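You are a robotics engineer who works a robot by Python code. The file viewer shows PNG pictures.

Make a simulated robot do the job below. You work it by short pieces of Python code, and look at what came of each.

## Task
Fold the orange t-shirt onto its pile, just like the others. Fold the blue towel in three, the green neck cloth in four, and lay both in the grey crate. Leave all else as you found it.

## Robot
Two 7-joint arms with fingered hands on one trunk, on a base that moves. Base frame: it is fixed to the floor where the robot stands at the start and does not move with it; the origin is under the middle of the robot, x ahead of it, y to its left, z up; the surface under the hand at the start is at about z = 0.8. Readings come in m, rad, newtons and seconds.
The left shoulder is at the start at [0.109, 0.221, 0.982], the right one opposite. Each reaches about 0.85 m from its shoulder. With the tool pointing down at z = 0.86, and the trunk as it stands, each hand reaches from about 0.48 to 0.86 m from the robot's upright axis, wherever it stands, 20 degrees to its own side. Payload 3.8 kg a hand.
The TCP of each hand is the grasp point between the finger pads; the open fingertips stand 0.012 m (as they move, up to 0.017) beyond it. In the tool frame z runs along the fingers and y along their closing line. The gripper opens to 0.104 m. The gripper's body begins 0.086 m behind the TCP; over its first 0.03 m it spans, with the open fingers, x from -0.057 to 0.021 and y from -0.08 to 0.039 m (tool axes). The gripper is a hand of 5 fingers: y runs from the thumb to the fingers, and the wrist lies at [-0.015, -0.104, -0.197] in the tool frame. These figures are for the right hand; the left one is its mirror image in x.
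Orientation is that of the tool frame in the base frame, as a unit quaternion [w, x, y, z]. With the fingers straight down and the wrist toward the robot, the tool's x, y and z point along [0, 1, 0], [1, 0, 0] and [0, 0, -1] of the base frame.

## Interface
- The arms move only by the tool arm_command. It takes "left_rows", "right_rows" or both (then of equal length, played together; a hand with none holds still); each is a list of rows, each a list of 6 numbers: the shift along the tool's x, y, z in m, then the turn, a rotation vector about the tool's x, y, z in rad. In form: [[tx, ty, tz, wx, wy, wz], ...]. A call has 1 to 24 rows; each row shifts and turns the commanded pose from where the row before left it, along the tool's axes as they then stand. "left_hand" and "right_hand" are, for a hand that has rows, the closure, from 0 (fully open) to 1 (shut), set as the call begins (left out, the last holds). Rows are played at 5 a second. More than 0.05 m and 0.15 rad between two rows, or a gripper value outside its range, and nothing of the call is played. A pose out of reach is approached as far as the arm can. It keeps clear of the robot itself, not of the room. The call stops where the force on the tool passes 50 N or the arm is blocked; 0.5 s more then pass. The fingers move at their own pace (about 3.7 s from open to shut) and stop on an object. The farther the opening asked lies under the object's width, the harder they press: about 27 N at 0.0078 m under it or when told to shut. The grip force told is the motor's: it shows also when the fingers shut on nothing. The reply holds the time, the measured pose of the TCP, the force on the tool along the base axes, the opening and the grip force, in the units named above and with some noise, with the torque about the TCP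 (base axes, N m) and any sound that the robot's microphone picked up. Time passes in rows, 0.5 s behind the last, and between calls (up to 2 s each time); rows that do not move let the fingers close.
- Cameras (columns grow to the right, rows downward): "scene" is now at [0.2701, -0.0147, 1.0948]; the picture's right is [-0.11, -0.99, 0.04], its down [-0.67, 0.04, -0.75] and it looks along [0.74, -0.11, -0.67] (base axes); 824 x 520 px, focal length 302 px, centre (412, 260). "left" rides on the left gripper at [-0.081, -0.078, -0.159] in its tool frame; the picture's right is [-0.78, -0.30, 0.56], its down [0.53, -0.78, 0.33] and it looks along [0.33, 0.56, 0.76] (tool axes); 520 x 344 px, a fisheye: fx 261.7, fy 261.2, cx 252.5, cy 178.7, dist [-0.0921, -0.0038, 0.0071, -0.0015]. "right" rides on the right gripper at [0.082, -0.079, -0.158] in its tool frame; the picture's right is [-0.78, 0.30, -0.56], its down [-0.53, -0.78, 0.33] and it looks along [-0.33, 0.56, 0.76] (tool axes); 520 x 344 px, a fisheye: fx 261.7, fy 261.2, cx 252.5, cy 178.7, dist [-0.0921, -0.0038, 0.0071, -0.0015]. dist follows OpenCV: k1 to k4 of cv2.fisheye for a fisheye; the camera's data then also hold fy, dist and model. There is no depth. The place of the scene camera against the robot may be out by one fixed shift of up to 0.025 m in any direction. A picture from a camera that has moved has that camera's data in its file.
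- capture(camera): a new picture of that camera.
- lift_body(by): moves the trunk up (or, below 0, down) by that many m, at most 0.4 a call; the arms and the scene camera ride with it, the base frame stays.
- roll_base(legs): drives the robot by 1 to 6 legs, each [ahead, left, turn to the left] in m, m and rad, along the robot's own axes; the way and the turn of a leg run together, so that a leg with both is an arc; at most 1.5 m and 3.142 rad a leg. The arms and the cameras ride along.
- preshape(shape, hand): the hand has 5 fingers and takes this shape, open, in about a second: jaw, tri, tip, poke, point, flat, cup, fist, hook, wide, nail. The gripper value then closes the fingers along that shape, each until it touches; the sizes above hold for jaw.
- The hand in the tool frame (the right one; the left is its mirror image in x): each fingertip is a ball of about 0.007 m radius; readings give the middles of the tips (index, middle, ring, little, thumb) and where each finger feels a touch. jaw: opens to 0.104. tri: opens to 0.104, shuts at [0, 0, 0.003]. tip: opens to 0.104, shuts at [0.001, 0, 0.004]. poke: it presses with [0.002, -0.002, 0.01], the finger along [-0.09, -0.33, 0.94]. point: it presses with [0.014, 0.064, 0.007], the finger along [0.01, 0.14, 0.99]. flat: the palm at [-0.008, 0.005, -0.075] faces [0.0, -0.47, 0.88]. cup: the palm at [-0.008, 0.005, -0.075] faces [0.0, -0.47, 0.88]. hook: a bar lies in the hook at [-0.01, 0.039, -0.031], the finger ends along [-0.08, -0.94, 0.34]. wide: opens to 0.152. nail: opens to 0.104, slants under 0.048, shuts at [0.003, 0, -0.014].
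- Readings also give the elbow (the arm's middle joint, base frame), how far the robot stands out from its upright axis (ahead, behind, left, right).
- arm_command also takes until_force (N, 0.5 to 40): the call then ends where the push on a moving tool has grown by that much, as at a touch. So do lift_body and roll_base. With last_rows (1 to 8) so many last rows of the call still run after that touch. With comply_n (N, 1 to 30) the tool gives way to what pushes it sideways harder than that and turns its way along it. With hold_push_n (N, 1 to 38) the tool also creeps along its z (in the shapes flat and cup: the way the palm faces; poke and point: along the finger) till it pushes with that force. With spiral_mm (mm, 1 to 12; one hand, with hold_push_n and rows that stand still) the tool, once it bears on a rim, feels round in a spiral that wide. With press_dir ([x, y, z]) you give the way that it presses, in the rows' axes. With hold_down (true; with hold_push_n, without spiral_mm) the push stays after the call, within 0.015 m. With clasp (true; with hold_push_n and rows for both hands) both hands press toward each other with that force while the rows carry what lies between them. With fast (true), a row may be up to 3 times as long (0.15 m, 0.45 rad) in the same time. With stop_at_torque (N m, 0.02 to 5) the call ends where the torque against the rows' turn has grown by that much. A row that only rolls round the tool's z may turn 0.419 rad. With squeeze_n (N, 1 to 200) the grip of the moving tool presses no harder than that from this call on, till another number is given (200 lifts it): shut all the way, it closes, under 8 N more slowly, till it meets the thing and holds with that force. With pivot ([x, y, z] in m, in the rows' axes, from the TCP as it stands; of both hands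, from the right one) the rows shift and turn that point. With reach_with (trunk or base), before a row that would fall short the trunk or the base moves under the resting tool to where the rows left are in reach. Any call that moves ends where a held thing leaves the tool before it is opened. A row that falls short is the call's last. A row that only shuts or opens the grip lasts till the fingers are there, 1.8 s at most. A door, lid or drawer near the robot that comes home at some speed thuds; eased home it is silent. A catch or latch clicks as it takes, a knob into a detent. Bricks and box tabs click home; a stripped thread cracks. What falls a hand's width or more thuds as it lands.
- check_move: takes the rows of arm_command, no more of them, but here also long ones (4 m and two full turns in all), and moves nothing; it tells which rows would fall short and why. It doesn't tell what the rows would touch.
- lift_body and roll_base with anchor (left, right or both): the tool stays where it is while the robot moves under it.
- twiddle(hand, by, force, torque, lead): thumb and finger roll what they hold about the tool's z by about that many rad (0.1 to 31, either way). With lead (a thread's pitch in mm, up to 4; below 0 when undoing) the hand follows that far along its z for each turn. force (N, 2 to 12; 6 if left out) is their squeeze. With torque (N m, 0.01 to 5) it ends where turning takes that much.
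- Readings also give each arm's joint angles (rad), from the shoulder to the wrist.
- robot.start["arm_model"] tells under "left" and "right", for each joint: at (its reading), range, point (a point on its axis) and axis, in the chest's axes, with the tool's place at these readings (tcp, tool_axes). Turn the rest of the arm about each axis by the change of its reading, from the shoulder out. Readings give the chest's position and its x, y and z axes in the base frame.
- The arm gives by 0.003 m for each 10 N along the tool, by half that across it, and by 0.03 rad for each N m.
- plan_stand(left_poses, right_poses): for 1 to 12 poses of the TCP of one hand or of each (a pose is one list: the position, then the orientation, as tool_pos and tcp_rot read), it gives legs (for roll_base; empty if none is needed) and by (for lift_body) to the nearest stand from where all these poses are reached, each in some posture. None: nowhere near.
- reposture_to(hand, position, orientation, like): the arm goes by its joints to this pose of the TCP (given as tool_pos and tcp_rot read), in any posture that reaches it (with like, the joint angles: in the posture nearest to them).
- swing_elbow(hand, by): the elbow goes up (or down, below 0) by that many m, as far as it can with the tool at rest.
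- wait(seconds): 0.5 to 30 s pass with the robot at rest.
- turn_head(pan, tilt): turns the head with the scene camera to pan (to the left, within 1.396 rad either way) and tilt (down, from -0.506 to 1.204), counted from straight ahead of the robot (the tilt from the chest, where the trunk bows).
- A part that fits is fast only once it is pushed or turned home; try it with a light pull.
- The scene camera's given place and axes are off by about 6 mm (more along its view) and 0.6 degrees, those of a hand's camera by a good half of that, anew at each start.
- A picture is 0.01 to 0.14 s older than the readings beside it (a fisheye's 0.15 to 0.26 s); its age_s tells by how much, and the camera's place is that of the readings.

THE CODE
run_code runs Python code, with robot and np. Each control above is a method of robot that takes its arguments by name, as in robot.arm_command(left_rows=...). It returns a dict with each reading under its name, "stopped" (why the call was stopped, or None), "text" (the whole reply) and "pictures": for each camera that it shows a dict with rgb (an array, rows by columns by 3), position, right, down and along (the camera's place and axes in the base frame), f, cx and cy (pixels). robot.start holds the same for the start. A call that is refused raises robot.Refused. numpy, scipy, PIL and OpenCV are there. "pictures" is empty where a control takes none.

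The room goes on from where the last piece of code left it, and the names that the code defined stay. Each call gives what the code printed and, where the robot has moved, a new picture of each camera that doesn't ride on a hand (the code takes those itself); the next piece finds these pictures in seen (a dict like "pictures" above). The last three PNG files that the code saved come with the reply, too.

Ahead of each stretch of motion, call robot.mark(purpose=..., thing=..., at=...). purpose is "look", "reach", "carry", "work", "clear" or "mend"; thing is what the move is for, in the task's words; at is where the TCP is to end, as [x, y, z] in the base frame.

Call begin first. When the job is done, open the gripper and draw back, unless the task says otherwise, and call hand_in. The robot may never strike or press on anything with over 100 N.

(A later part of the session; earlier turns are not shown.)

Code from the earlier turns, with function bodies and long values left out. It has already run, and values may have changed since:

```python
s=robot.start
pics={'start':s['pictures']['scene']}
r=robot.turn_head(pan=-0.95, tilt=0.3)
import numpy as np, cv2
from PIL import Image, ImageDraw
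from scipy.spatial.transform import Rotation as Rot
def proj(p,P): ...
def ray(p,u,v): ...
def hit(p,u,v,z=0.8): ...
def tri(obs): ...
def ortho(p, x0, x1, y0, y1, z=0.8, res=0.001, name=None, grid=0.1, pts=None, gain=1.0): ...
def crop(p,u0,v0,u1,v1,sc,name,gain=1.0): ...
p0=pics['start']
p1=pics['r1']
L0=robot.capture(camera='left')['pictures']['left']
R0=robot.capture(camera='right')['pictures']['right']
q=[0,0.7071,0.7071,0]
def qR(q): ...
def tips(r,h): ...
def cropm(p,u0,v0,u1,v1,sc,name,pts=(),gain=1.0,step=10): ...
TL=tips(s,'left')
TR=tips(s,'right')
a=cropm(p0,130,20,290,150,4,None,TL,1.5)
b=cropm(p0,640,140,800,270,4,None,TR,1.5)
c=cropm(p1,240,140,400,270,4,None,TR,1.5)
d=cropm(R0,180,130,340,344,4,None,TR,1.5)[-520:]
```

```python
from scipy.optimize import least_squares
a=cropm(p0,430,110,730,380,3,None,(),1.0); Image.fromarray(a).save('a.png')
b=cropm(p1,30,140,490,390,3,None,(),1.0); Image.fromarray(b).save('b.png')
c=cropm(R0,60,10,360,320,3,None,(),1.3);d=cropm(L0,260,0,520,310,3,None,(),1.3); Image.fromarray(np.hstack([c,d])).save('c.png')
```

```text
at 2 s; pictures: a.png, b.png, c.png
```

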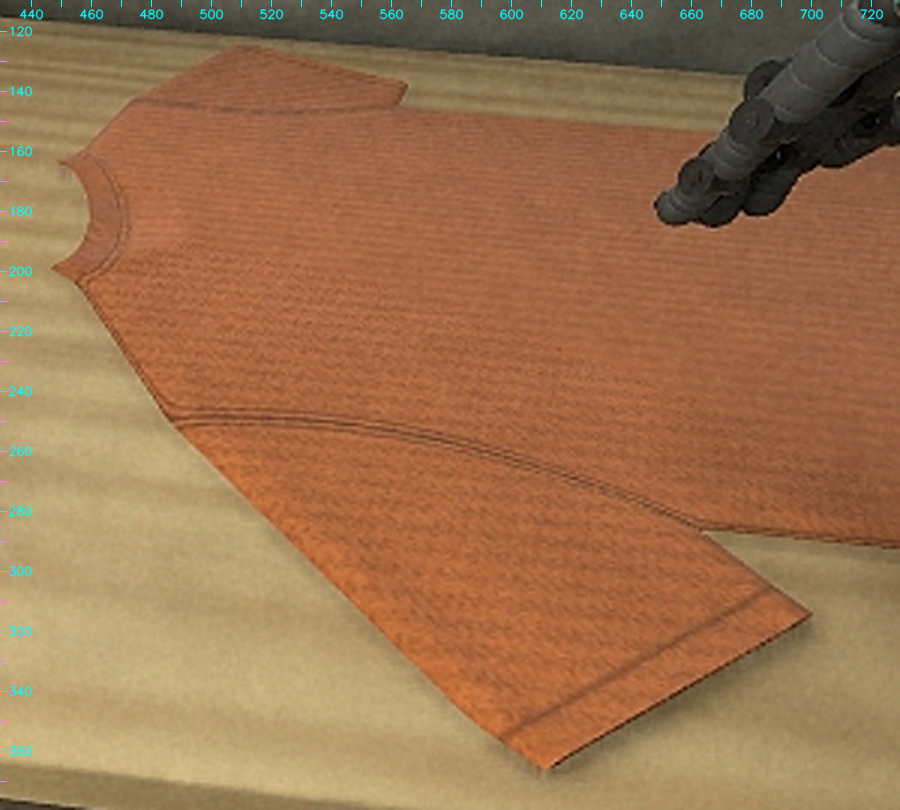

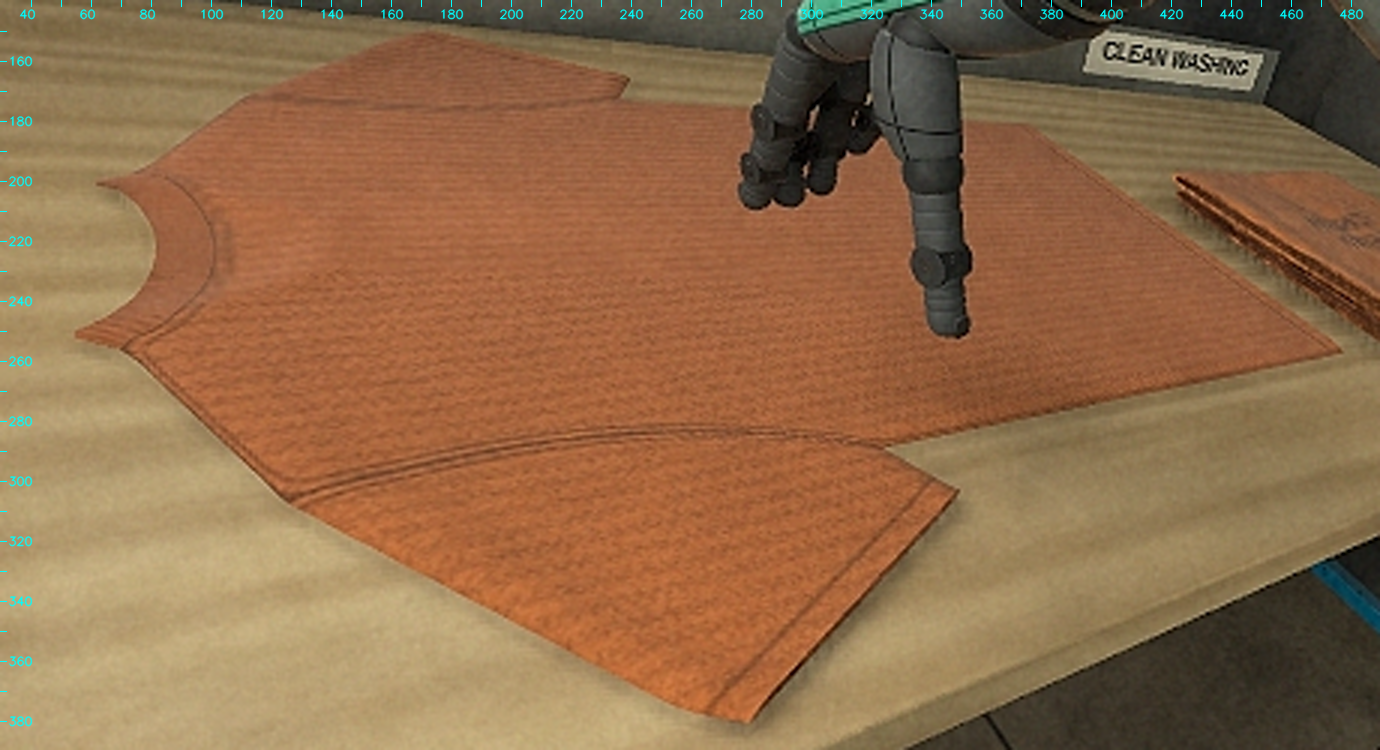

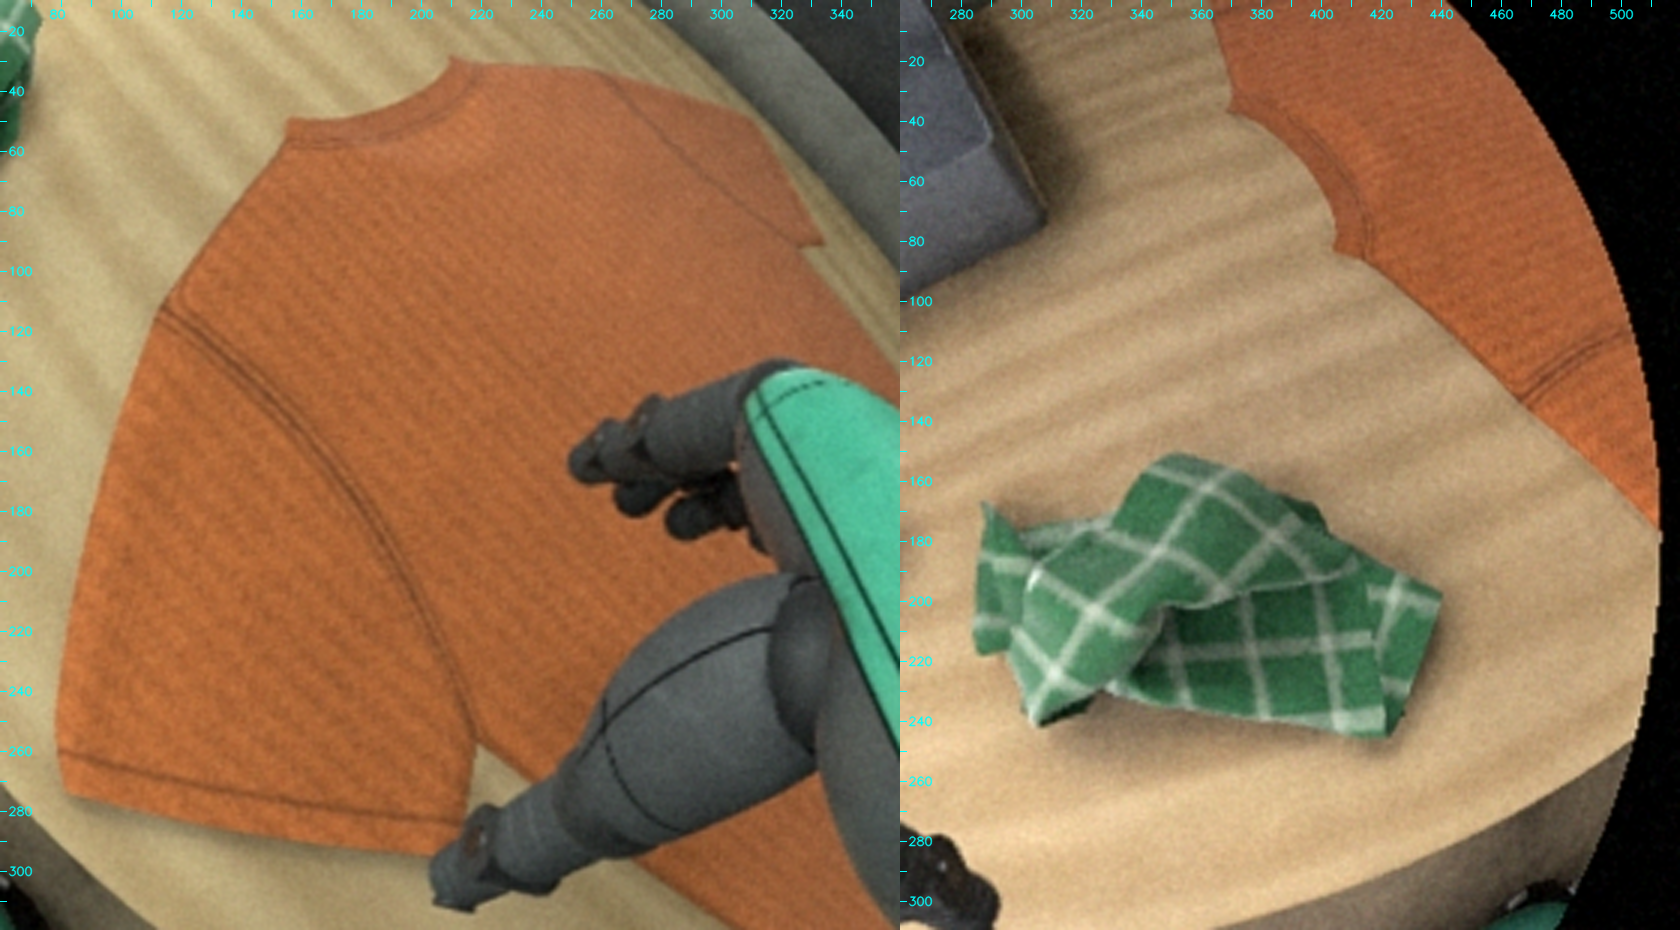

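```python
def corr(p,cam,par,heading=0.0):
    # par: dict of corrections
    A=np.array([p['right'],p['down'],p['along']]).T
    q=dict(p)
    dp,dr=par[cam]
    pos=np.array(p['position'])+A@dp
    if cam=='scene': pos=pos+Rot.from_euler('z',heading).apply(par['shift'])
    A2=A@Rot.from_rotvec(dr).as_matrix()
    q.update(position=pos,right=A2[:,0],down=A2[:,1],along=A2[:,2]); return q
def unpack(x):
    return {'shift':x[0:3],'scene':(x[3:6],x[6:9]),'left':(x[9:12],x[12:15]),'right':(x[15:18],x[18:21])}
V={'p0':(p0,'scene',0),'p1':(p1,'scene',0),'L0':(L0,'left',0),'R0':(R0,'right',0)}
feats={'sl_tip':{'p0':(612.5,366),'p1':(279.5,380.3),'R0':(82,274)},
'col_n':{'p0':(446.5,199),'p1':(54.3,251.5),'R0':(155.5,48.7),'L0':(404,83.5)},
'col_f':{'p0':(449.3,163.5),'p1':(61.5,200.5),'R0':(209.5,28.5),'L0':(369,36.5)},
'pit_n':{'p0':(664,286.5),'p1':(324,288.7),'R0':(218.5,257.5)},
'sh_n':{'p0':(486,250),'p1':(125,306),'R0':(112.5,112.5),'L0':(466.5,133.5)},
'sl_low_n':{'p0':(700.5,314.5),'p1':(349.3,303)},
'sl_low_f':{'p0':(565.7,137.3),'p1':(239.7,165.3),'R0':(334.5,91)},
'pit_f':{'p0':(562.5,144.7),'p1':(236,172.3),'R0':(326.5,92.3)},
}
known=[('p0',TL[0],(243,80)),('p0',TL[1],(226,80)),('p0',TL[2],(205,74)),('p0',TL[4],(181,114)),('p0',TR[0],(656,178)),('p0',TR[1],(668,178)),('p0',TR[2],(683,175)),('p0',TR[4],(761,238)),
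('p1',TR[0],(281,204)),('p1',TR[1],(292,203)),('p1',TR[2],(303,199)),('p1',TR[4],(344,245)),('R0',TR[0],(256,163)),('R0',TR[1],(271.5,174.5)),('R0',TR[2],(289,182.5)),('R0',TR[4],(213,301)),('L0',TL[4],(283,301)),('L0',TL[0],(240,162.5))]
names=list(feats)
def resid(x):
    par=unpack(x); z=x[21]; C={k:corr(v[0],v[1],par,v[2]) for k,v in V.items()}
    r=list(x[0:3]/0.02)+list(x[3:6]/[.003,.003,.006])+list(x[6:9]/0.007)+list(x[9:12]/.003)+list(x[12:15]/.004)+list(x[15:18]/.003)+list(x[18:21]/.004)
    for i,n in enumerate(names):
        P=np.r_[x[22+2*i:24+2*i],z]
        for k,uv in feats[n].items(): r+=list((proj(C[k],P)-uv)/0.8)
    for k,P,uv in known: r+=list((proj(C[k],P)-uv)/2.5)
    return np.array(r)
x0=np.r_[np.zeros(21),0.8,np.concatenate([hit(p0,*feats[n]['p0'])[:2] for n in names])]
sol=least_squares(resid,x0); x=sol.x; PAR=unpack(x)
np.set_printoptions(precision=4,suppress=True,linewidth=160)
print(PAR,x[21]); print(np.round(sol.fun,1))
for i,n in enumerate(names): print(n,x[22+2*i:24+2*i])
ZT=x[21]
c0=corr(p0,'scene',PAR);c1=corr(p1,'scene',PAR)
print('hem',hit(c1,476.7,256.7,ZT),hit(c1,373,181,ZT),'far tip',hit(c0,512,124.5,ZT))
print('edge',hit(c0,0,311,ZT),hit(c0,430,365,ZT),hit(c0,823,413,ZT),hit(c1,0,519,ZT),hit(c1,570,277,ZT),'back corner',hit(c1,451,174.5,ZT))
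```

```text
{'shift': array([ 0.0013, -0.0119, -0.0135]), 'scene': (array([ 0.0026, -0.0007,  0.009 ]), array([ 0.0039, -0.0025, -0.0014])), 'left': (array([ 0.0004, -0.0002, -0.0009]), array([0.0011, 0.0026, 0.0007])), 'right': (array([0.0039, 0.0008, 0.0045]), array([-0.0024,  0.0037, -0.0018]))} 0.8043852410906018
[ 0.1 -0.6 -0.7  0.9 -0.2  1.5  0.6 -0.4 -0.2  0.1 -0.1 -0.3  0.3  0.7  0.2  1.3  0.3  1.5 -0.6  0.9 -0.4 -0.4  0.6  0.3 -0.2  0.3 -0.3  0.5 -0.1 -0.8 -0.8
 -0.3  1.   0.7 -0.5 -0.3 -0.1  0.4 -0.2 -0.4 -0.4 -0.1  0.1 -0.3 -0.5  0.5  0.2 -0.1  0.2  0.1 -0.5 -0.2  0.2  0.2  0.2  0.2  0.1 -0.1 -0.2  0.3  0.3 -0.4
  0.7 -0.4  0.2  1.   0.2  0.1 -0.2  0.1 -0.2 -0.4  0.  -0.   0.7 -0.2  1.   0.4  1.1  0.1  1.   0.1 -0.5 -0.  -0.6  0.7 -0.7  0.8  0.5  0.  -0.5 -0.2 -0.5
  0.3 -0.4  0.3 -0.6  0.5 -0.   0.1 -0.8  0.3  0.   0.2 -0.5 -0.7 -0.8  0.2  1. ]
sl_tip [ 0.4093 -0.2579]
col_n [ 0.7408 -0.1551]
col_f [ 0.8886 -0.1893]
pit_n [ 0.5103 -0.3968]
sh_n [ 0.5975 -0.1841]
sl_low_n [ 0.4634 -0.4072]
sl_low_f [ 1.0429 -0.5367]
pit_f [ 0.9963 -0.5051]
hem [ 0.4259 -0.7976  0.8044] [ 0.902  -0.9127  0.8044] far tip [ 1.1486 -0.4276  0.8044]
edge [0.5282 0.3726 0.8044] [ 0.4268 -0.0757  0.8044] [ 0.3486 -0.4275  0.8044] [ 0.4261 -0.0779  0.8044] [ 0.2243 -0.9906  0.8044] back corner [ 0.9327 -1.5202  0.8044]
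at 2 s; pictures: none, as the robot has not moved
```

```python
TH=np.radians(-12.6); RT=Rot.from_euler('z',TH)
def B(P): # table frame -> base
    P=np.asarray(P,float); return RT.apply(P)
def T(P): return RT.inv().apply(np.asarray(P,float))
def toT(p):
    q=dict(p)
    for k in('position','right','down','along'): q[k]=T(p[k])
    return q
R_DOWN=Rot.from_matrix(np.array([[0,1,0],[1,0,0],[0,0,-1]]).T)
def ori(yaw=0,pitch=0,roll=0):
    # table-frame orientation: yaw (deg, left +) of the closing line; pitch + = fingers point forward along closing line; roll + = fingers point to the left of closing line
    return Rot.from_euler('z',yaw,degrees=True)*Rot.from_euler('y',-pitch,degrees=True)*Rot.from_euler('x',roll,degrees=True)*R_DOWN
def Rq(R): q=R.as_quat(); return [q[3],q[0],q[1],q[2]]
AM=s['arm_model']
def fk(h,q,full=False):
    m=AM[h]; R=np.eye(3); t=np.zeros(3); pts=[];axs=[]
    for i in range(7):
        a=np.array(m['axis'][i]);a=a/np.linalg.norm(a);p=np.array(m['point'][i])
        pts.append(R@p+t);axs.append(R@a)
        Ri=Rot.from_rotvec(a*(q[i]-m['at'][i])).as_matrix()
        t=R@(p-Ri@p)+t; R=R@Ri
    P=R@np.array(m['tcp'])+t; Rt=R@np.array(m['tool_axes']).T
    return (P,Rt,np.array(pts),np.array(axs)) if full else (P,Rt)
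last=s
def chest(r): return np.array(r['chest position']),np.array(r['chest axes']).T
for h in('left','right'):
    P,Rt=fk(h,s[h+'_joint angles']);cp,cR=chest(s);print(cp+cR@P,s[h+'_tool_pos'], cp+cR.T@P)
def row_to(r,h,P,R):
    R0_=qR(r[h+'_tcp_rot']);return list(R0_.inv().apply(np.array(P)-r[h+'_tool_pos']))+list((R0_.inv()*R).as_rotvec())
for x in [0.35,0.42,0.8,0.85,0.9,0.95]:
    rr=robot.check_move(right_rows=[row_to(s,'right',[x,-0.25,0.812],ori())])
    print(x,rr['text'])
```

```text
[0.5745 0.1011 1.0076] [0.575, 0.101, 1.0069] [0.443  0.1011 1.3351]
[ 0.5028 -0.3491  0.9366] [0.5031, -0.3491, 0.9361] [ 0.4355 -0.3492  1.2345]
0.35 right hand would fall short: row 1 (row 1: joint 4 at its end (1 is at the shoulder); short by 0.112 m and 0.0 rad; the last pose is in reach with the trunk moved by 0.15 m; with reach_with the robot looks for a place from which the rows are in reach)
right fingertips at the last pose, as now bent (base frame): [[0.408, -0.244, 0.809], [0.409, -0.261, 0.808], [0.409, -0.278, 0.812], [0.407, -0.293, 0.831], [0.291, -0.25, 0.81]]
0.42 right hand would fall short: row 1 (row 1: joint 4 at its end (1 is at the shoulder); short by 0.053 m and 0.0 rad; the last pose is in reach with the trunk moved by 0.1 m; with reach_with the robot looks for a place from which the rows are in reach)
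right fingertips at the last pose, as now bent (base frame): [[0.478, -0.244, 0.809], [0.479, -0.261, 0.808], [0.479, -0.278, 0.812], [0.477, -0.293, 0.831], [0.361, -0.25, 0.81]]
0.8 every row is in reach
right fingertips at the last pose, as now bent (base frame): [[0.858, -0.244, 0.809], [0.859, -0.261, 0.808], [0.859, -0.278, 0.812], [0.857, -0.293, 0.831], [0.741, -0.25, 0.81]]
0.85 right hand would fall short: row 1 (row 1: the arm is stretched; short by 0.018 m and 0.0 rad; the last pose is in reach with the trunk moved by -0.05 m; with reach_with the robot looks for a place from which the rows are in reach)
right fingertips at the last pose, as now bent (base frame): [[0.908, -0.244, 0.809], [0.909, -0.261, 0.808], [0.909, -0.278, 0.812], [0.907, -0.293, 0.831], [0.791, -0.25, 0.81]]
0.9 right hand would fall short: row 1 (row 1: the arm is stretched; short by 0.072 m and 0.0 rad; no clear posture reaches the last pose from here; it does with the base 0.2 m ahead and 0.0 to the left; with reach_with the robot looks for a place from which the rows are in reach)
right fingertips at the last pose, as now bent (base frame): [[0.958, -0.244, 0.809], [0.959, -0.261, 0.808], [0.959, -0.278, 0.812], [0.957, -0.293, 0.831], [0.841, -0.25, 0.81]]
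0.95 right hand would fall short: row 1 (row 1: the arm is stretched; short by 0.128 m and 0.0 rad; no clear posture reaches the last pose from here; it does with the base 0.2 m ahead and 0.0 to the left; with reach_with the robot looks for a place from which the rows are in reach)
right fingertips at the last pose, as now bent (base frame): [[1.008, -0.244, 0.809], [1.009, -0.261, 0.808], [1.009, -0.278, 0.812], [1.007, -0.293, 0.831], [0.891, -0.25, 0.81]]
at 2 s; pictures: scene
```

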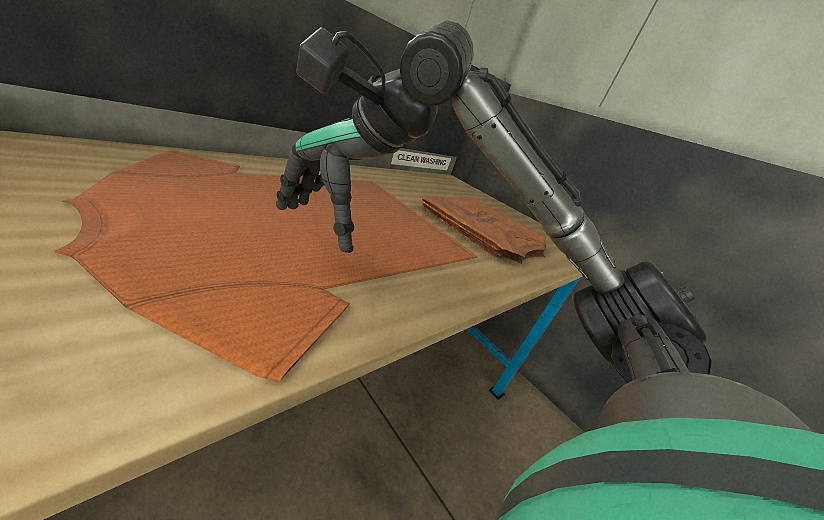

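```python
last=r
def base_T(r):
    x,y,h=r['robot x, y, heading']; P=T([x,y,0]); return np.array([P[0],P[1],h-TH])
def leg_to(r,X,Y,H=0.0):
    # leg (arc) that ends at table-frame X,Y with heading H (rel. to table)
    b=base_T(r); d=Rot.from_euler('z',-b[2]).apply([X-b[0],Y-b[1],0])[:2]; w=H-b[2]
    return d,w
def brief(r):
    print('t',r['clock'],'stopped:',r['stopped'],'base',base_T(r),'chest',T(r['chest position']),'bow',round(np.arcsin(r['chest axes'][2][0]),3),'trunk',r['trunk travel left (down, up)'])
    for h in('left','right'):
        print(' ',h,T(r[h+'_tool_pos']),'F',T(r[h+'_wrist_force']),'gap',r[h+'_finger_gap'],'grip',r[h+'_grasp_force'],'q',r[h+'_joint angles'])
    known_keys=('clock','left_','right_','trunk travel','robot x','stands out','chest ','head pan')
    for l in r['text'].split('\n'):
        if not l.startswith(known_keys) or 'touch' in l: print('  >',l)
robot.mark(purpose="reach", thing="orange t-shirt", at=[float(v) for v in B([0.55,-0.75,1.09])])
r=robot.lift_body(by=0.15); brief(r)
d,w=leg_to(r,0.02,-0.43)
# the way and turn run together: give the way in mid-heading axes
dm=Rot.from_euler('z',-w/2).apply([d[0],d[1],0])[:2]
print(d,dm,w)
r=robot.roll_base(legs=[[float(dm[0]),float(dm[1]),float(w)]]); brief(r); last=r
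```

```text
t 3.9 stopped: None base [-0.0029  0.0006  0.2199] chest [0.0083 0.0017 1.1628] bow 0.13 trunk [-0.235, 0.221]
  left [0.5396 0.2244 1.1552] F [0.0976 0.0218 0.3   ] gap 0.1037 grip 0.0 q [1.625, 0.459, -0.881, 1.578, 0.918, -1.838, 0.799]
  right [ 0.5686 -0.2308  1.0841] F [0.0976 0.0218 0.2   ] gap 0.1037 grip 0.1 q [0.939, 1.147, -0.278, 1.943, 1.147, -1.632, 0.447]
[-0.0716 -0.4252] [-0.0245 -0.4305] -0.21991148575128552
t 7.4 stopped: None base [ 0.0215 -0.4343  0.0019] chest [ 0.0311 -0.4324  1.1628] bow 0.126 trunk [-0.235, 0.221]
  left [ 0.5979 -0.3314  1.1572] F [ 0.0218 -0.0976  0.1   ] gap 0.1037 grip 0.1 q [1.628, 0.457, -0.883, 1.576, 0.918, -1.84, 0.799]
  right [ 0.5267 -0.7813  1.0859] F [-0.1194  0.0758  0.    ] gap 0.1037 grip 0.0 q [0.941, 1.147, -0.276, 1.946, 1.148, -1.634, 0.449]
at 7 s; pictures: scene
```

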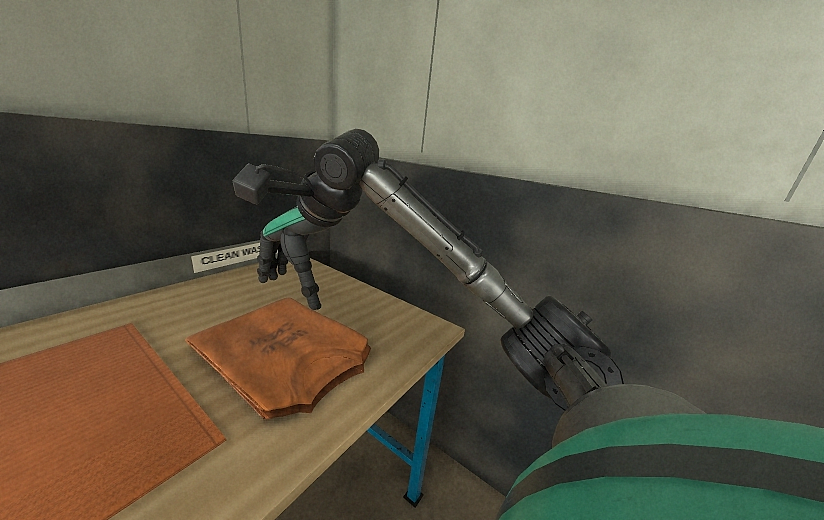

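```python
RAW={}
def cap(cam,key=None):
    r=robot.capture(camera=cam); p=r['pictures'][cam]
    hd=(r.get('robot x, y, heading') or last['robot x, y, heading'])[2]
    if key: RAW[key]=(p,cam,hd,r)
    return toT(corr(p,cam,PAR,hd))
S2=cap('scene','S2');R2=cap('right','R2');L2=cap('left','L2')
cropm(S2,170,270,400,440,6,'a.png',gain=1.3)
cropm(R2,0,0,520,344,2,'b.png',gain=1.2)
ortho(S2,0.35,1.0,-1.35,-0.6,z=0.83,res=0.0008,name='c.png',grid=0.05,gain=1.3)
```

```text
at 7 s; pictures: a.png, b.png, c.png
```

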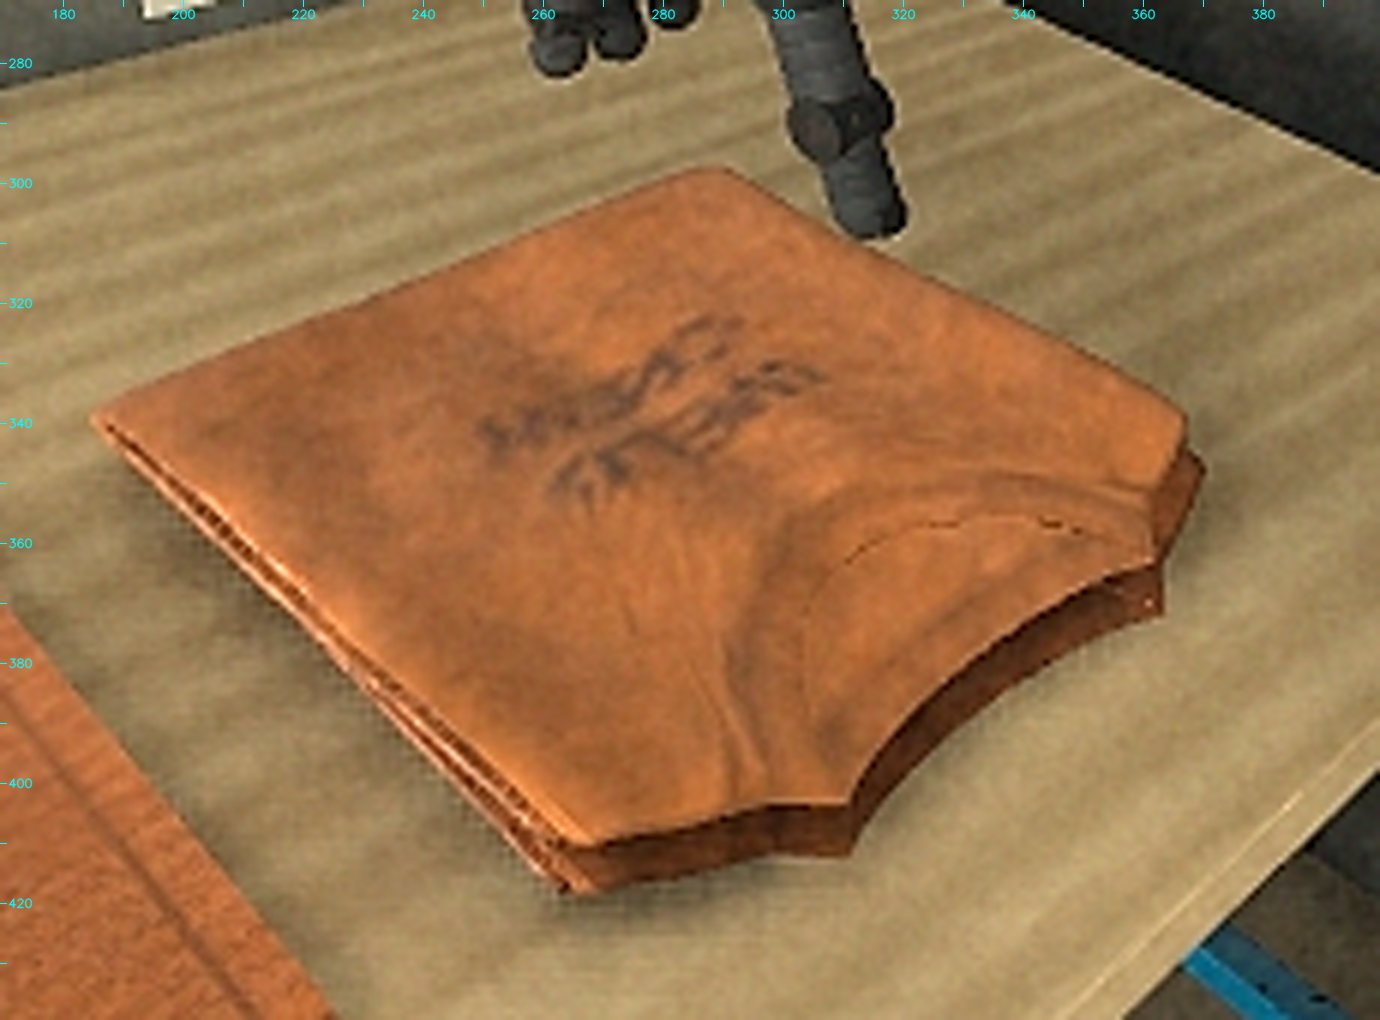

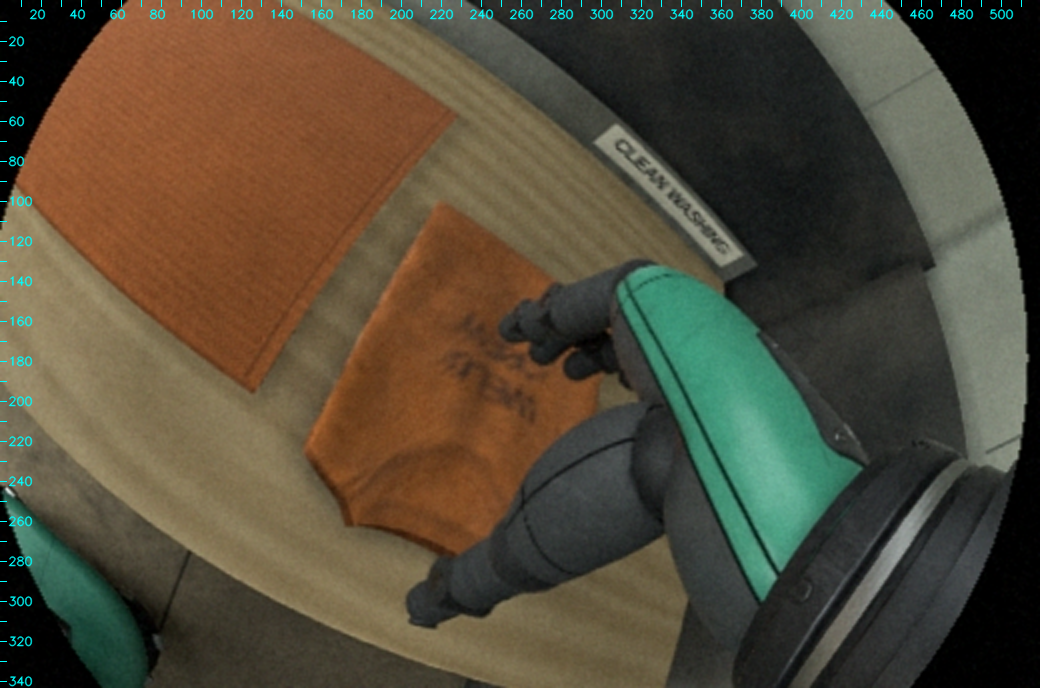

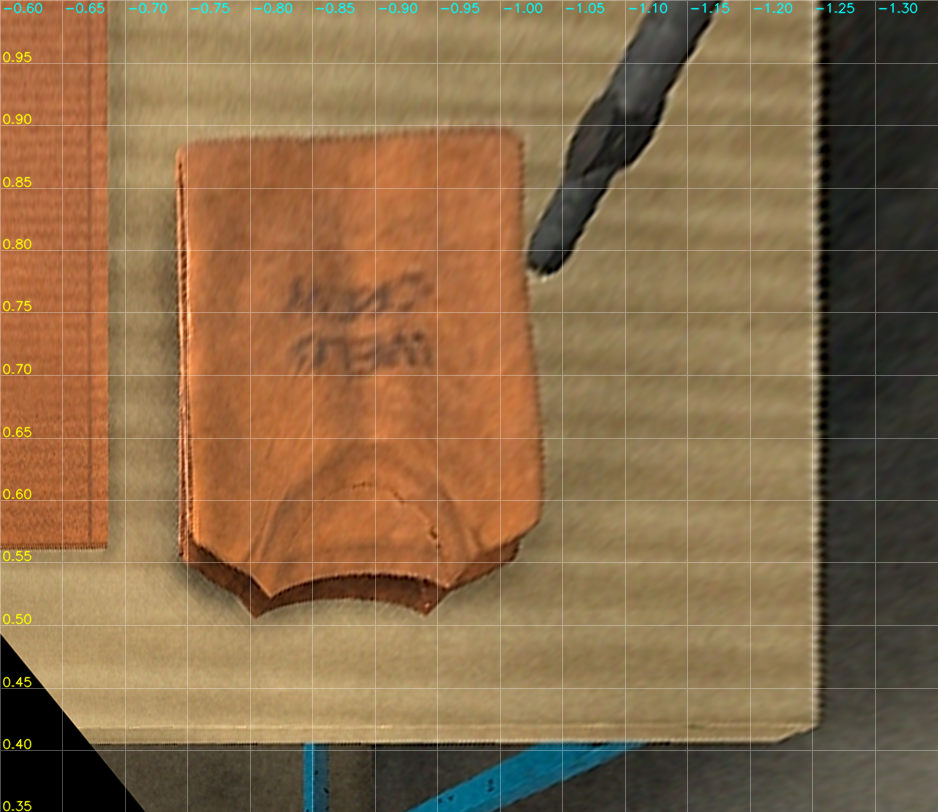

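```python
C0=toT(c0);C1=toT(c1)
print(tri([(S2,184.5,339),(R2,219,101),(C1,421,198.5)]))
print(tri([(S2,310.5,403.3),(R2,176,262),(C1,524.5,257)]))
print(tri([(S2,267,410),(R2,153,227),(C1,500,248.5)]))
print(tri([(S2,361.5,363),(C1,545,245.5)]))
print(tri([(S2,367,339),(C1,546,238)]))
print(tri([(S2,288,297),(C1,472,197)]))
print('hem n',tri([(S2,225.5,440.5),(R2,127.5,196),(C1,476.7,256.7)]))
print('hem f',tri([(S2,133,324),(R2,229,58.5),(C1,373,181)]))
def ik(h,P,R,cp,cR,q0,w=0.01):
    Pc=cR.T@(np.array(P)-cp); Rc=cR.T@R.as_matrix(); lo,hi=np.array(AM[h]['range']).T
    q=np.clip(np.array(q0,float),lo+.03,hi-.03)
    for it in range(80):
        p,Rt,pts,axs=fk(h,q,True)
        e=np.r_[Pc-p,0.3*Rot.from_matrix(Rc@Rt.T).as_rotvec()]
        if np.linalg.norm(e)<3e-4: break
        J=np.vstack([np.cross(axs,p-pts).T,0.3*axs.T]); free=np.ones(7,bool)
        for _ in range(3):
            Jf=J*free; dq=Jf.T@np.linalg.solve(Jf@Jf.T+1e-4*np.eye(6),e)
            bad=((q+dq<lo+.03)&(q<=lo+.031))|((q+dq>hi-.03)&(q>=hi-.031))
            if not (bad&free).any(): break
            free&=~bad
        dq*=min(1,0.3/max(abs(dq).max(),1e-9)); q=np.clip(q+dq,lo+.03,hi-.03)
    return q,np.linalg.norm(e)
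def chest_model(lift,X=0,Y=0,H=0):
    # lift relative to start; table frame
    bow=np.interp(lift,[-0.085,0,0.15,0.24,0.371],[0.49,0.358,0.128,0,0]); cx=np.interp(lift,[-0.085,0,0.15,0.24,0.371],[0.108,0.0746,0.011,-0.03,-0.03]); cz=np.interp(lift,[-0.085,0,0.15,0.371],[0.90,0.996,1.163,1.39])
    Rz=Rot.from_euler('z',H); return np.array([X,Y,0])+Rz.apply([cx,0,cz]),(Rz*Rot.from_euler('y',-bow)).as_matrix()
print(chest(last)[1],Rot.from_euler('y',-0.126).as_matrix())
for lift in[-0.085,0,0.075,0.15]:
  cp,cR=chest_model(lift)
  for o in [(0,0,0),(0,15,0),(0,30,0),(45,0,0),(90,0,0),(90,0,-30),(90,0,-45),(90,0,30)]:
    ok=[]
    q=last['right_joint angles']
    for x in np.arange(0.2,1.05,0.02):
        qq,e=ik('right',[x,-0.22,0.812],ori(*o),cp,cR,q)
        if e<2e-3: ok.append(x)
    print(lift,o,(round(min(ok),2),round(max(ok),2)) if ok else None)
```

```text
(array([ 0.883 , -0.7424,  0.8276]), [array([-0.2,  0.2]), array([ 0.3, -0.4]), array([0.2, 0.3])])
(array([ 0.5307, -0.8193,  0.8202]), [array([-1.4,  0.6]), array([ 1.2, -0.5]), array([1. , 0.6])])
(array([ 0.568 , -0.7552,  0.8282]), [array([-1.3,  1. ]), array([ 1.7, -3.9]), array([2.7, 1.7])])
(array([ 0.5441, -0.9651,  0.8256]), [array([-2.2, -2.7]), array([1.3, 2.4])])
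(array([ 0.5804, -1.0274,  0.8329]), [array([-0.1, -0.1]), array([0. , 0.1])])
(array([ 0.8892, -1.0105,  0.8343]), [array([-0.2, -0.2]), array([0. , 0.2])])
hem n (array([ 0.5908, -0.6925,  0.7994]), [array([-1.4, -1.2]), array([0.2, 0.1]), array([0.5, 1.1])])
hem f (array([ 1.0785, -0.6949,  0.8018]), [array([-0.8, -1.1]), array([-0.1,  0.2]), array([0.2, 0.8])])
[[ 0.9678  0.2179  0.1258]
 [-0.216   0.976  -0.0287]
 [-0.129   0.0006  0.9916]] [[ 0.9921 -0.     -0.1257]
 [ 0.      1.     -0.    ]
 [ 0.1257  0.      0.9921]]
-0.085 (0, 0, 0) (np.float64(0.5), np.float64(0.86))
-0.085 (0, 15, 0) (np.float64(0.56), np.float64(0.9))
-0.085 (0, 30, 0) (np.float64(0.6), np.float64(0.94))
-0.085 (45, 0, 0) (np.float64(0.44), np.float64(0.8))
-0.085 (90, 0, 0) (np.float64(0.36), np.float64(0.72))
-0.085 (90, 0, -30) (np.float64(0.46), np.float64(0.84))
-0.085 (90, 0, -45) (np.float64(0.52), np.float64(0.88))
-0.085 (90, 0, 30) (np.float64(0.26), np.float64(0.64))
0 (0, 0, 0) (np.float64(0.48), np.float64(0.84))
0 (0, 15, 0) (np.float64(0.52), np.float64(0.88))
0 (0, 30, 0) (np.float64(0.56), np.float64(0.92))
0 (45, 0, 0) (np.float64(0.42), np.float64(0.78))
0 (90, 0, 0) (np.float64(0.34), np.float64(0.7))
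0 (90, 0, -30) (np.float64(0.44), np.float64(0.8))
0 (90, 0, -45) (np.float64(0.48), np.float64(0.84))
0 (90, 0, 30) (np.float64(0.24), np.float64(0.6))
0.075 (0, 0, 0) (np.float64(0.44), np.float64(0.8))
0.075 (0, 15, 0) (np.float64(0.48), np.float64(0.84))
0.075 (0, 30, 0) (np.float64(0.48), np.float64(0.86))
0.075 (45, 0, 0) (np.float64(0.38), np.float64(0.74))
0.075 (90, 0, 0) (np.float64(0.3), np.float64(0.66))
0.075 (90, 0, -30) (np.float64(0.38), np.float64(0.76))
0.075 (90, 0, -45) (np.float64(0.42), np.float64(0.8))
0.075 (90, 0, 30) (np.float64(0.2), np.float64(0.56))
0.15 (0, 0, 0) (np.float64(0.36), np.float64(0.74))
0.15 (0, 15, 0) (np.float64(0.38), np.float64(0.78))
0.15 (0, 30, 0) (np.float64(0.34), np.float64(0.8))
0.15 (45, 0, 0) (np.float64(0.3), np.float64(0.7))
0.15 (90, 0, 0) (np.float64(0.22), np.float64(0.62))
0.15 (90, 0, -30) (np.float64(0.3), np.float64(0.72))
0.15 (90, 0, -45) (np.float64(0.3), np.float64(0.76))
0.15 (90, 0, 30) (np.float64(0.2), np.float64(0.52))
at 7 s; pictures: none, as the robot has not moved
```

```python
robot.mark(purpose="look", thing="orange t-shirt", at=list(last['right_tool_pos']))
r=robot.turn_head(pan=0.0,tilt=0.78); last=r
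S3=cap('scene','S3'); ZT=0.801
ortho(S3,0.3,1.35,-1.1,0.2,z=ZT,res=0.001,name='a.png',grid=0.1,gain=1.2)
```

```text
at 9 s; pictures: scene, a.png
```

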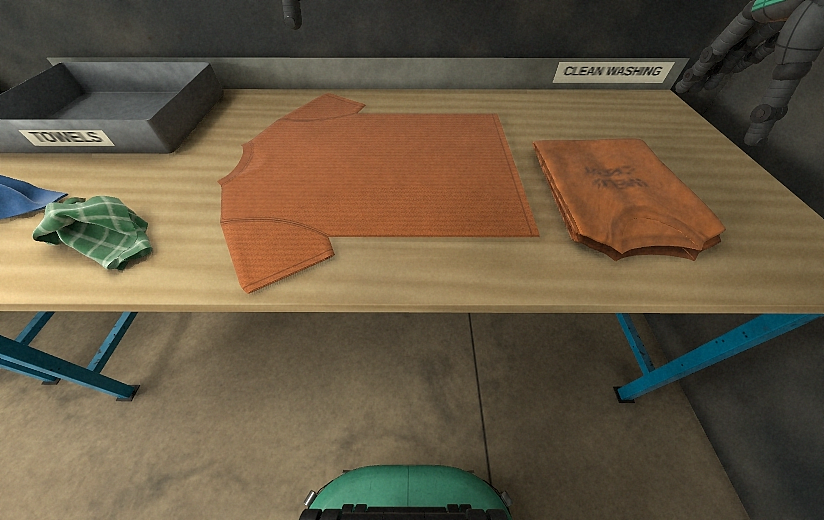

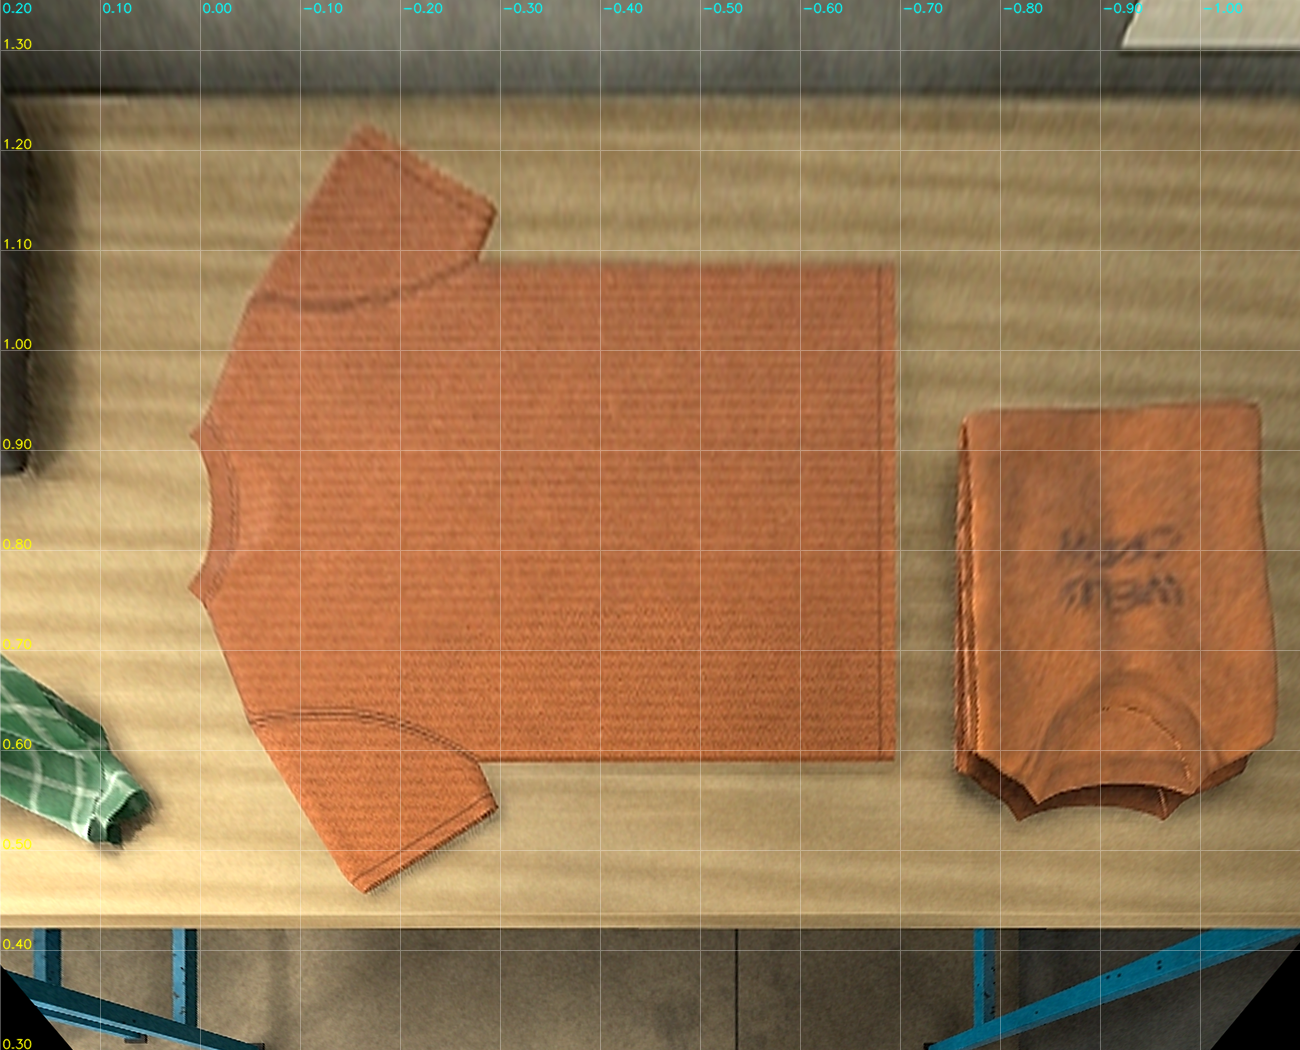

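```python
from scipy.interpolate import PchipInterpolator, CubicSpline
from scipy.spatial.transform import Slerp
for z in(0.3,0.5,0.7): print(z,hit(S3,408,465,z),hit(S3,408,507,z))
print(S3['position'])
def cur(h,r=None):
    r=r or last
    return T(r[h+'_tool_pos']), RT.inv()*qR(r[h+'_tcp_rot'])
def sample_path(P0,R0,wps,n,ease=True,ts=None):
    # wps: list of (P,R or None); smooth path, n rows
    Ps=[np.array(P0,float)];Rs=[R0]
    for w in wps:
        Ps.append(np.array(w[0],float));Rs.append(w[1] if len(w)>1 and w[1] is not None else Rs[-1])
    Ps=np.array(Ps)
    if ts is None:
        d=np.array([max(np.linalg.norm(Ps[i+1]-Ps[i]),0.25*(Rs[i].inv()*Rs[i+1]).magnitude(),1e-4) for i in range(len(Ps)-1)])
        ts=np.r_[0,np.cumsum(d)]/d.sum()
    else: ts=np.r_[0,ts]
    f=PchipInterpolator(ts,Ps,axis=0); sl=Slerp(ts,Rot.concatenate(Rs))
    u=np.arange(1,n+1)/n
    if ease: u=0.5*u+0.5*(3*u**2-2*u**3)
    u=np.clip(u,0,ts[-1])
    return [(f(t),sl(t)) for t in u]
def rows_from(P0,R0,poses):
    rows=[];P,R=P0,R0
    for Pn,Rn in poses:
        rows.append([float(v) for v in np.r_[R.inv().apply(Pn-P),(R.inv()*Rn).as_rotvec()]]);P,R=Pn,Rn
    return rows
def plan(left=None,right=None,n=None,v=0.2,ease=True,ts=None,w=0.6):
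    H={h:w_ for h,w_ in(('left',left),('right',right)) if w_ is not None}
    nn=n or 2
    while True:
        rows={h:rows_from(*cur(h),sample_path(*cur(h),H[h],nn,ease,ts)) for h in H}
        mt=max(np.linalg.norm(np.array(x)[:,:3],axis=1).max() for x in rows.values()); mr=max(np.linalg.norm(np.array(x)[:,3:],axis=1).max() for x in rows.values())
        if (mt<=min(0.049,v/5 if n is None else 1) and mr<=min(0.148,w/5 if n is None else 1)): return rows
        nn+=1
def chk(rows):
    n=len(next(iter(rows.values())))
    if n>24:
        # merge rows pairwise for the check
        k=int(np.ceil(n/24)); out={}
        for h,rw in rows.items():
            P,R=cur(h);ps=[]
            for x in rw:
                P=P+R.apply(x[:3]);R=R*Rot.from_rotvec(x[3:]);ps.append((P,R))
            out[h]=rows_from(*cur(h),ps[::-1][::k][::-1])
        rows=out
    t=robot.check_move(**{h+'_rows':x for h,x in rows.items()})['text']
    t='\n'.join(l for l in t.split('\n') if 'fingertips at' not in l)
    return t
def play(rows,lh=None,rh=None,quiet=False,**kw):
    global last
    n=len(next(iter(rows.values()))); k=int(np.ceil(n/24)); m=int(np.ceil(n/k))
    for i in range(0,n,m):
        a={h+'_rows':x[i:i+m] for h,x in rows.items()}
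        if i==0:
            if lh is not None: a['left_hand']=float(lh)
            if rh is not None: a['right_hand']=float(rh)
        last=robot.arm_command(**a,**kw)
        if last['stopped']: break
    if not quiet: brief(last)
    return last
def go(left=None,right=None,lh=None,rh=None,n=None,v=0.2,ease=True,ts=None,force=False,w=0.6,**kw):
    rows=plan(left,right,n,v,ease,ts,w); t=chk(rows)
    if 'every row is in reach' not in t and not force:
        print('NOT MOVED:',t); raise RuntimeError('reach')
    return play(rows,lh,rh,**kw)
def mark(p,thing,at): robot.mark(purpose=p,thing=thing,at=[float(v) for v in B(at)])
def roll(X=None,Y=None,H=None,**kw):
    global last
    b=base_T(last); X=b[0] if X is None else X; Y=b[1] if Y is None else Y; H=b[2] if H is None else H
    d,w=leg_to(last,X,Y,H); dm=Rot.from_euler('z',-w/2).apply([d[0],d[1],0])[:2]
    if abs(w)>1e-3: dm=dm*(w/2)/np.sin(w/2)
    last=robot.roll_base(legs=[[float(dm[0]),float(dm[1]),float(w)]],**kw); brief(last); return last
def lift(by,**kw):
    global last
    last=robot.lift_body(by=float(by),**kw); brief(last); return last
def still(hs,n): return {h:[[0.0]*6 for _ in range(n)] for h in hs}
for o in[(0,0,0),(0,-15,0),(0,-30,0),(-20,-15,0),(-20,0,0)]:
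  for x,z in[(0.27,0.84),(0.32,0.84),(0.37,0.84),(0.3,0.9),(0.4,1.03),(0.72,0.83)]:
    print(o,x,z,chk(plan(left=[([0.5,-0.17,0.83],ori(0,0,0)),([x,-0.17,z],ori(*o))]))[:150])
```

```text
0.3 [ 0.2486 -0.4343  0.3   ] [ 0.1646 -0.4353  0.3   ]
0.5 [ 0.2352 -0.4368  0.5   ] [ 0.1691 -0.4376  0.5   ]
0.7 [ 0.2218 -0.4393  0.7   ] [ 0.1736 -0.4399  0.7   ]
[ 0.1857 -0.4461  1.24  ]
(0, 0, 0) 0.27 0.84 left hand would fall short: row 18, 19, 20, 21, 22 (row 18: joint 4 at its end (1 is at the shoulder); short by 0.012 m and 0.0 rad; the last pose is 
(0, 0, 0) 0.32 0.84 left hand would fall short: row 18, 19, 20 (row 18: joint 4 at its end (1 is at the shoulder); short by 0.02 m and 0.0 rad; the last pose is in reach 
(0, 0, 0) 0.37 0.84 left hand would fall short: row 19 (row 19: joint 4 at its end (1 is at the shoulder); short by 0.017 m and 0.0 rad; the last pose is in reach with th
(0, 0, 0) 0.3 0.9 left hand would fall short: row 18, 19, 20, 21 (row 18: joint 4 at its end (1 is at the shoulder); short by 0.029 m and 0.0 rad; the last pose is in r
(0, 0, 0) 0.4 1.03 left hand would fall short: row 22, 23 (row 22: joint 4 at its end (1 is at the shoulder); short by 0.028 m and 0.0 rad; the last pose is in reach wit
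(0, 0, 0) 0.72 0.83 every row is in reach
(0, -15, 0) 0.27 0.84 left hand would fall short: row 19, 20, 21, 22 (row 19: joint 4 at its end (1 is at the shoulder); short by 0.012 m and 0.0 rad; the last pose is in r
(0, -15, 0) 0.32 0.84 left hand would fall short: row 19, 20 (row 19: joint 4 at its end (1 is at the shoulder); short by 0.009 m and 0.0 rad; the last pose is in reach wit
(0, -15, 0) 0.37 0.84 every row is in reach
(0, -15, 0) 0.3 0.9 left hand would fall short: row 19, 20, 21 (row 19: joint 4 at its end (1 is at the shoulder); short by 0.028 m and 0.017 rad; the last pose is in rea
(0, -15, 0) 0.4 1.03 every row is in reach
(0, -15, 0) 0.72 0.83 every row is in reach
(0, -30, 0) 0.27 0.84 left hand would fall short: row 21, 22 (row 21: joint 4 at its end (1 is at the shoulder); short by 0.007 m and 0.0 rad; the last pose is in reach wit
(0, -30, 0) 0.32 0.84 every row is in reach
(0, -30, 0) 0.37 0.84 every row is in reach
(0, -30, 0) 0.3 0.9 left hand would fall short: row 21 (row 21: joint 4 at its end (1 is at the shoulder); short by 0.008 m and 0.017 rad; the last pose is in reach with 
(0, -30, 0) 0.4 1.03 every row is in reach
(0, -30, 0) 0.72 0.83 left hand would fall short: row 21, 22 (row 21: the arm is stretched; short by 0.011 m and 0.017 rad; the last pose is in reach with the trunk moved b
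(-20, -15, 0) 0.27 0.84 left hand would fall short: row 20, 21, 22 (row 20: joint 4 at its end (1 is at the shoulder); short by 0.029 m and 0.035 rad; the last pose is in rea
(-20, -15, 0) 0.32 0.84 left hand would fall short: row 20 (row 20: joint 4 at its end (1 is at the shoulder); short by 0.014 m and 0.017 rad; the last pose is in reach with 
(-20, -15, 0) 0.37 0.84 every row is in reach
(-20, -15, 0) 0.3 0.9 left hand would fall short: row 19, 20, 21 (row 19: joint 4 at its end (1 is at the shoulder); short by 0.016 m and 0.017 rad; the last pose is in rea
(-20, -15, 0) 0.4 1.03 every row is in reach
(-20, -15, 0) 0.72 0.83 every row is in reach
(-20, 0, 0) 0.27 0.84 left hand would fall short: row 19, 20, 21, 22 (row 19: joint 4 at its end (1 is at the shoulder); short by 0.028 m and 0.035 rad; the last pose is in
(-20, 0, 0) 0.32 0.84 left hand would fall short: row 18, 19, 20 (row 18: joint 4 at its end (1 is at the shoulder); short by 0.003 m and 0.0 rad; the last pose is in reach
(-20, 0, 0) 0.37 0.84 every row is in reach
(-20, 0, 0) 0.3 0.9 left hand would fall short: row 18, 19, 20, 21 (row 18: joint 4 at its end (1 is at the shoulder); short by 0.016 m and 0.017 rad; the last pose is in
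(-20, 0, 0) 0.4 1.03 every row is in reach
(-20, 0, 0) 0.72 0.83 every row is in reach
at 9 s; pictures: scene
```

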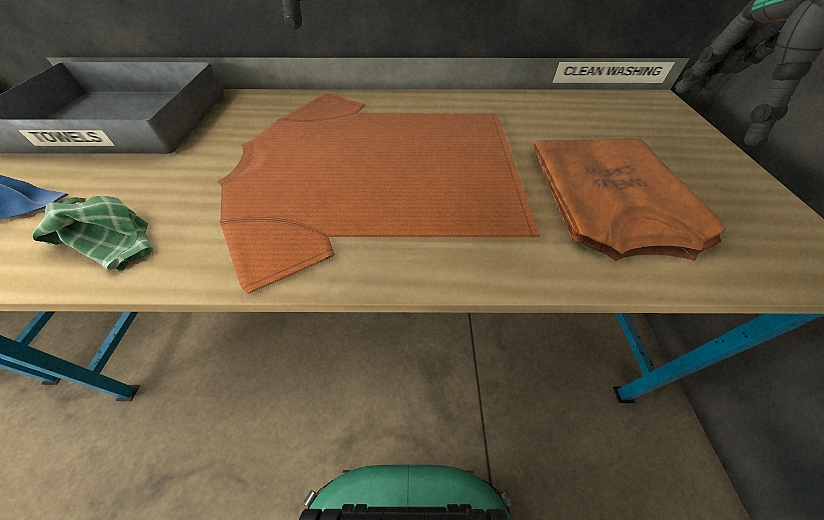

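```python
GL=np.array([0.503,-0.168,0.832]);GR=np.array([0.624,-0.662,0.832])
mark("reach","orange t-shirt",GL)
go(left=[(GL+[0.01,-0.02,0.09],ori(-8)),(GL,ori(-8))],right=[(GR+[-0.01,-0.01,0.08],ori(0)),(GR,ori(0))],lh=0.56,rh=0.56,v=0.25)
def handpics(name='b.png',gain=1.3,box=(100,110,400,344),sc=3):
    global LC,RC
    LC=cap('left');RC=cap('right')
    a=cropm(LC,520-box[2],box[1],520-box[0],box[3],sc,None,gain=gain,step=20);b=cropm(RC,*box,sc,None,gain=gain,step=20)
    Image.fromarray(np.hstack([a,b])).save(name)
handpics()
print(last['left_fingertips'],last['right_fingertips'])
```

```text
t 12.1 stopped: None base [ 0.0215 -0.4341  0.0019] chest [ 0.0311 -0.4315  1.1631] bow 0.126 trunk [-0.235, 0.221]
  left [ 0.5023 -0.1685  0.8326] F [ 0.2388 -0.1516  0.3   ] gap 0.0456 grip 0.1 q [0.661, 1.26, -0.836, 2.1, 0.764, -0.965, 0.77]
  right [ 0.6236 -0.6627  0.8318] F [0.1734 0.1412 0.3   ] gap 0.0451 grip 0.1 q [0.785, 0.716, -0.688, 1.637, 0.581, -1.21, 0.59]
  > left joints allow a turn about the tool's z of: [3.491, -2.269]
  > right joints allow a turn about the tool's z of: [1.571, -1.745]
[[-0.006, 0.0289, 0.0037], [0.0103, 0.0303, 0.0039], [0.0271, 0.0302, 0.0003], [0.0427, 0.0322, -0.0119], [-0.0004, -0.0314, 0.0027]] [[0.0063, 0.0302, 0.0045], [-0.0114, 0.0298, 0.0039], [-0.0267, 0.0314, 0.0003], [-0.0426, 0.0326, -0.0123], [0.0001, -0.0308, 0.0032]]
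at 12 s; pictures: scene, b.png
```

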